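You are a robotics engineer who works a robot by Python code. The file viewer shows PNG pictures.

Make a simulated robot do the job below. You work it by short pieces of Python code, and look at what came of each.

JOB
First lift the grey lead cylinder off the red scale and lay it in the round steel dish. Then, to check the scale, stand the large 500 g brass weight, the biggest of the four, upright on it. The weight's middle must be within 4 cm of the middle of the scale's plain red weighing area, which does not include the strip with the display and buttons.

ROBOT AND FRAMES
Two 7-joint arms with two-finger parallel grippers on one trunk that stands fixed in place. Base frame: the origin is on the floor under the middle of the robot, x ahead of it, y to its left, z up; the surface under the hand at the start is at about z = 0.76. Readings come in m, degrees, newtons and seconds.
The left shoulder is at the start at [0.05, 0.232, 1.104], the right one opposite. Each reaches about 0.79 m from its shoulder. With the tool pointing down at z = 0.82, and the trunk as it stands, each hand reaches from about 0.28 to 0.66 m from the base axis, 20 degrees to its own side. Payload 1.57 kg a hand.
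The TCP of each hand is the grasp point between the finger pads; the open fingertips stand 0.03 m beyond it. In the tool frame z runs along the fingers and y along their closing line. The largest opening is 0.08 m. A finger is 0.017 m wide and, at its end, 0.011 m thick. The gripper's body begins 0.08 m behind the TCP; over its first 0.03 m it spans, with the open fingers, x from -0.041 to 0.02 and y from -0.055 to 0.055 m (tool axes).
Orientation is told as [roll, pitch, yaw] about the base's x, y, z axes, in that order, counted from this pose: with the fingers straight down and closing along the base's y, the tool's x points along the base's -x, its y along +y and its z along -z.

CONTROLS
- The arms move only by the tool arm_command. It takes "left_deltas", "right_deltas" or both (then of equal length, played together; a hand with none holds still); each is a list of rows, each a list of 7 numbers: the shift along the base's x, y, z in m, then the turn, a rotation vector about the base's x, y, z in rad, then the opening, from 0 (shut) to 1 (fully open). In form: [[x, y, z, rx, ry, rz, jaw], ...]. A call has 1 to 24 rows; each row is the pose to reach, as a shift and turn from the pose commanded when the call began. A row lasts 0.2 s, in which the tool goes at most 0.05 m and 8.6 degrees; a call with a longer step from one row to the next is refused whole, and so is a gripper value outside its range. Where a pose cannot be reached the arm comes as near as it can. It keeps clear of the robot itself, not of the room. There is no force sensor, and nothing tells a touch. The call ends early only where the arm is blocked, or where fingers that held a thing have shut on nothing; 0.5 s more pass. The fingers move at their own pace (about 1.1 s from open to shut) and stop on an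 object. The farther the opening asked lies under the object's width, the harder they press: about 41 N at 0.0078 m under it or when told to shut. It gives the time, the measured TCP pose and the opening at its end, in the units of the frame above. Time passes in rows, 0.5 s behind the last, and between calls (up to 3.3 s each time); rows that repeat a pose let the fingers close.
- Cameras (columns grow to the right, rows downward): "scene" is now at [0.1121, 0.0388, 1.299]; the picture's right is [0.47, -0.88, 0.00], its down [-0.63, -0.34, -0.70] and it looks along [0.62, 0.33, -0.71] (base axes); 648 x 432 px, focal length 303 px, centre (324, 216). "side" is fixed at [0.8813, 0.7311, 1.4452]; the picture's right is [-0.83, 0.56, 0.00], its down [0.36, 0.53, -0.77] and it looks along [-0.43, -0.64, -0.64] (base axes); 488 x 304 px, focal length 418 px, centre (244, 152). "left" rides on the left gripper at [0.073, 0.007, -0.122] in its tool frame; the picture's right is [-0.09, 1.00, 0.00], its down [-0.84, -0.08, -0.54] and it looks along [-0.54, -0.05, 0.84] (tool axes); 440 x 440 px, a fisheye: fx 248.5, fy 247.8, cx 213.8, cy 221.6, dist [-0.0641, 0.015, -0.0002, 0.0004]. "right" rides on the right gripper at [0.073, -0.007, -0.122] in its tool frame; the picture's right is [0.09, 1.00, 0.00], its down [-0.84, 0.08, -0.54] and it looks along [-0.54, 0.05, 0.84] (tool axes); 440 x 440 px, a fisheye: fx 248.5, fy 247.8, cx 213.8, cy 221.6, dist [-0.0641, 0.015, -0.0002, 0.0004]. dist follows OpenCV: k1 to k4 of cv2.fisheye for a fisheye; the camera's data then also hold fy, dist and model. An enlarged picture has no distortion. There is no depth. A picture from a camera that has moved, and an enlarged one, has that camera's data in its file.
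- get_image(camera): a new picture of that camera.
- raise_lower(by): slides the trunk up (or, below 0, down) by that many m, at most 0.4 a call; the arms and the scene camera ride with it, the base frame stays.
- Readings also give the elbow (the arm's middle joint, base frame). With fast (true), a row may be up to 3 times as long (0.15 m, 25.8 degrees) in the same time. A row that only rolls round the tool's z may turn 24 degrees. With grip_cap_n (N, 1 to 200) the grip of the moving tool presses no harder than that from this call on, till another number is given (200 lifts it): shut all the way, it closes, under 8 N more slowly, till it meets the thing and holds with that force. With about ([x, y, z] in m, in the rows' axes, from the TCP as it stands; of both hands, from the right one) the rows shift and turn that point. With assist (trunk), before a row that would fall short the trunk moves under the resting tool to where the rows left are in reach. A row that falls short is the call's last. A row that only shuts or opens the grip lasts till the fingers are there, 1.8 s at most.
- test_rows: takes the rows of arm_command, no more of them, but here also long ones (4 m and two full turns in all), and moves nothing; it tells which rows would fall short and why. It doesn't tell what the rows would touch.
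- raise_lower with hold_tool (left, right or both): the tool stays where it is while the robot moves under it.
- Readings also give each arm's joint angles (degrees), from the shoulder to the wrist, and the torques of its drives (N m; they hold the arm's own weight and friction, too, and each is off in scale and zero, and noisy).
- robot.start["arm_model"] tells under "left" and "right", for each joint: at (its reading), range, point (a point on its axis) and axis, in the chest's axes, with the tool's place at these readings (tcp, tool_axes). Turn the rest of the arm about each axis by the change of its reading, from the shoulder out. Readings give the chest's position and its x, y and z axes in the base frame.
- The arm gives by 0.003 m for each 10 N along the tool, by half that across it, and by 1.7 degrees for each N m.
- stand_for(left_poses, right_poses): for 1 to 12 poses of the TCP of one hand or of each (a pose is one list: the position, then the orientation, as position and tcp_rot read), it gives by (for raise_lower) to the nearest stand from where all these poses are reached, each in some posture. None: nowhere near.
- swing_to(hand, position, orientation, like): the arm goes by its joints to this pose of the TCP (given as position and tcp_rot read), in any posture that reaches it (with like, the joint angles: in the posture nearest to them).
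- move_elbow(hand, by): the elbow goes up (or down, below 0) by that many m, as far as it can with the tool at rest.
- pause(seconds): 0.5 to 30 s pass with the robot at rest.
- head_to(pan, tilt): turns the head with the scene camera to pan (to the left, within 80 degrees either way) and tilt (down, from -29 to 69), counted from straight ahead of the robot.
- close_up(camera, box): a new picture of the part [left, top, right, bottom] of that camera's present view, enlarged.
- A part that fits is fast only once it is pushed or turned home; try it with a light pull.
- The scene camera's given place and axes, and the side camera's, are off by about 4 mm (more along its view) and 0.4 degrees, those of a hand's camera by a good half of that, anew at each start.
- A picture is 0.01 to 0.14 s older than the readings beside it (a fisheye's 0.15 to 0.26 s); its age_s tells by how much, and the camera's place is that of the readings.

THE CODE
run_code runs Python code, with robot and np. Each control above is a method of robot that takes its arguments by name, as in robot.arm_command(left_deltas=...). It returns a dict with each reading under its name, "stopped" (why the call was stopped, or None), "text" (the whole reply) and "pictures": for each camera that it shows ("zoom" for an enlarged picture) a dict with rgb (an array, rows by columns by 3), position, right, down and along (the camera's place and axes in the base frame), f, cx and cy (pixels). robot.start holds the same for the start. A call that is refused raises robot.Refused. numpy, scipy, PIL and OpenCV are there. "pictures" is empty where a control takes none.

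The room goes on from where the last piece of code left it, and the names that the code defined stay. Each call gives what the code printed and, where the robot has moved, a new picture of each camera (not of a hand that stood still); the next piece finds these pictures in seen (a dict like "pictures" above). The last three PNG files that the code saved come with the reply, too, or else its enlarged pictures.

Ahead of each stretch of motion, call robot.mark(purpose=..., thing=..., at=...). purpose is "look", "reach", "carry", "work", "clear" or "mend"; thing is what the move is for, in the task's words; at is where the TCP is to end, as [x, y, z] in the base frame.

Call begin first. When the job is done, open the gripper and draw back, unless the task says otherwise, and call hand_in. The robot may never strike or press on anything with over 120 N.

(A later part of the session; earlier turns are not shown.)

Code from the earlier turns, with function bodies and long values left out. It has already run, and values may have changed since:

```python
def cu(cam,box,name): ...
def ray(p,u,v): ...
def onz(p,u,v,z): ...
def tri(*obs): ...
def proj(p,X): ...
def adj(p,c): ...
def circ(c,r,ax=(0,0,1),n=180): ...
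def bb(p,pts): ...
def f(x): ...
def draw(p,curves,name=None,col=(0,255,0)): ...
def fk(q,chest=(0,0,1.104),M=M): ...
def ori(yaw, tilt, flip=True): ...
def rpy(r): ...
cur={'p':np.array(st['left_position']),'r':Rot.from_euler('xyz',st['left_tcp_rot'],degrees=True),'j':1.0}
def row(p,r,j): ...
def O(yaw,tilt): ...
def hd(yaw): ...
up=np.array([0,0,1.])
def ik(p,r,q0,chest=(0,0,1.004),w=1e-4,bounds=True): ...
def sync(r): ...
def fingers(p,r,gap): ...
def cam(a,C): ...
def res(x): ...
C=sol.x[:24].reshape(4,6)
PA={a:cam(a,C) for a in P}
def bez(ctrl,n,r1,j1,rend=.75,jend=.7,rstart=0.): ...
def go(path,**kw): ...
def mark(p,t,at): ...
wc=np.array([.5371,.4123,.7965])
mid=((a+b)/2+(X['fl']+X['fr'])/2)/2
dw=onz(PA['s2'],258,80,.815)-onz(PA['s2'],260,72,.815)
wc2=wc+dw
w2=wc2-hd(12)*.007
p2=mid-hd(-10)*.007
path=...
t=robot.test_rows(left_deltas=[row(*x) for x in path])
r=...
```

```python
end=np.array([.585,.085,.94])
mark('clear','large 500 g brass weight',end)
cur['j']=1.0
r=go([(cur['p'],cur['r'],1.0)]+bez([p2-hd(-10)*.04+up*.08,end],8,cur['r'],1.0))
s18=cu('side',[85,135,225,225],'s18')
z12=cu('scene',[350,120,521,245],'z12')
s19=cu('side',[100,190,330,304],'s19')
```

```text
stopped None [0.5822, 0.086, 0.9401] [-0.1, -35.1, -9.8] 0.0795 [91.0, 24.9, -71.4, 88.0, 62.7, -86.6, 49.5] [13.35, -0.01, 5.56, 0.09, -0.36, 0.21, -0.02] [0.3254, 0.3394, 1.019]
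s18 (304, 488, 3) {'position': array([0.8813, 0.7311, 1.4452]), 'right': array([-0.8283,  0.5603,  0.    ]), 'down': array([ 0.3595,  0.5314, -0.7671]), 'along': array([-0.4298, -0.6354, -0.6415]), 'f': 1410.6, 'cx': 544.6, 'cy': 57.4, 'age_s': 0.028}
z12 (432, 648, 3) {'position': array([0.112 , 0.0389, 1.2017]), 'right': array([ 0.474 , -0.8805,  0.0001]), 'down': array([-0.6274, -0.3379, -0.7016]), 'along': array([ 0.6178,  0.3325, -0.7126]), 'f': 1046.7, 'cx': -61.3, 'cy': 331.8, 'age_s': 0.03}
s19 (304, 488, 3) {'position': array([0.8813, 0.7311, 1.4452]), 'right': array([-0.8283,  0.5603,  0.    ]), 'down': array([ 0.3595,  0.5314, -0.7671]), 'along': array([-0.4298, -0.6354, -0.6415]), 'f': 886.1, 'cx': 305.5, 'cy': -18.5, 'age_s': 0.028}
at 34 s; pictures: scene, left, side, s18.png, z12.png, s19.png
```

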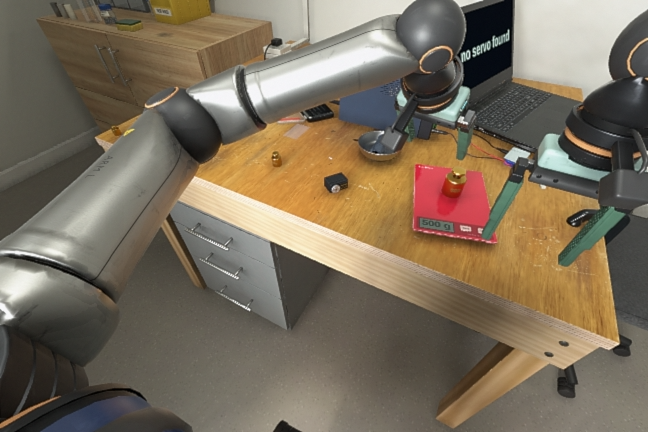

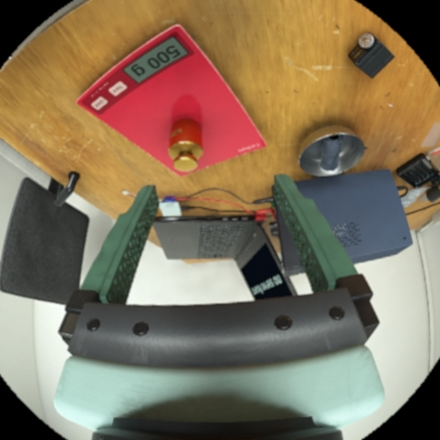

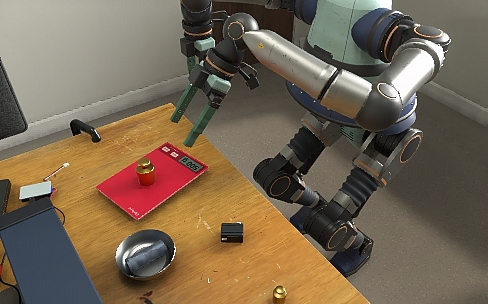

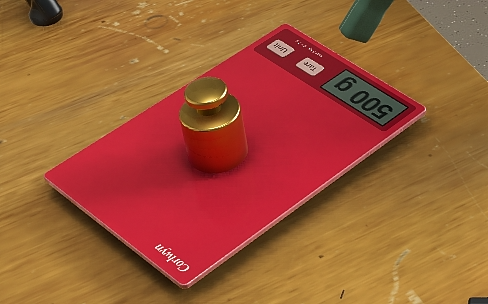

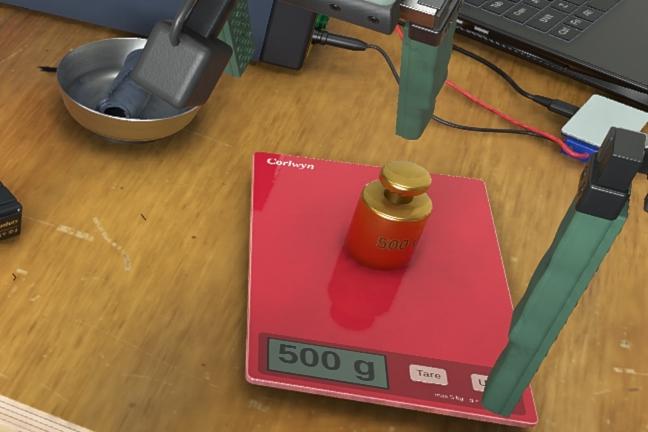

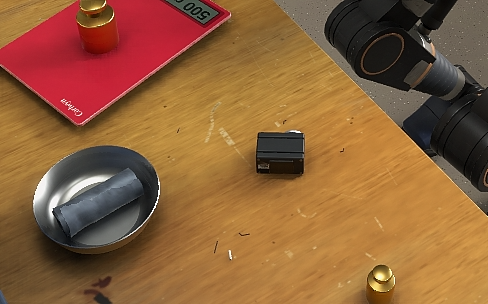

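```python
k,e=tri((adj(s18,C[1]),206,90),(adj(z12,C[0]),406,175));print(k,e,'offset',np.linalg.norm((k-mid)[:2]))
```

```text
[0.6719 0.0325 0.8326] [0.0001 0.0001] offset 0.0006951706546064522
at 34 s; pictures: none, as the robot has not moved
```

Request:
hand_in()

```text
Handed in.
```

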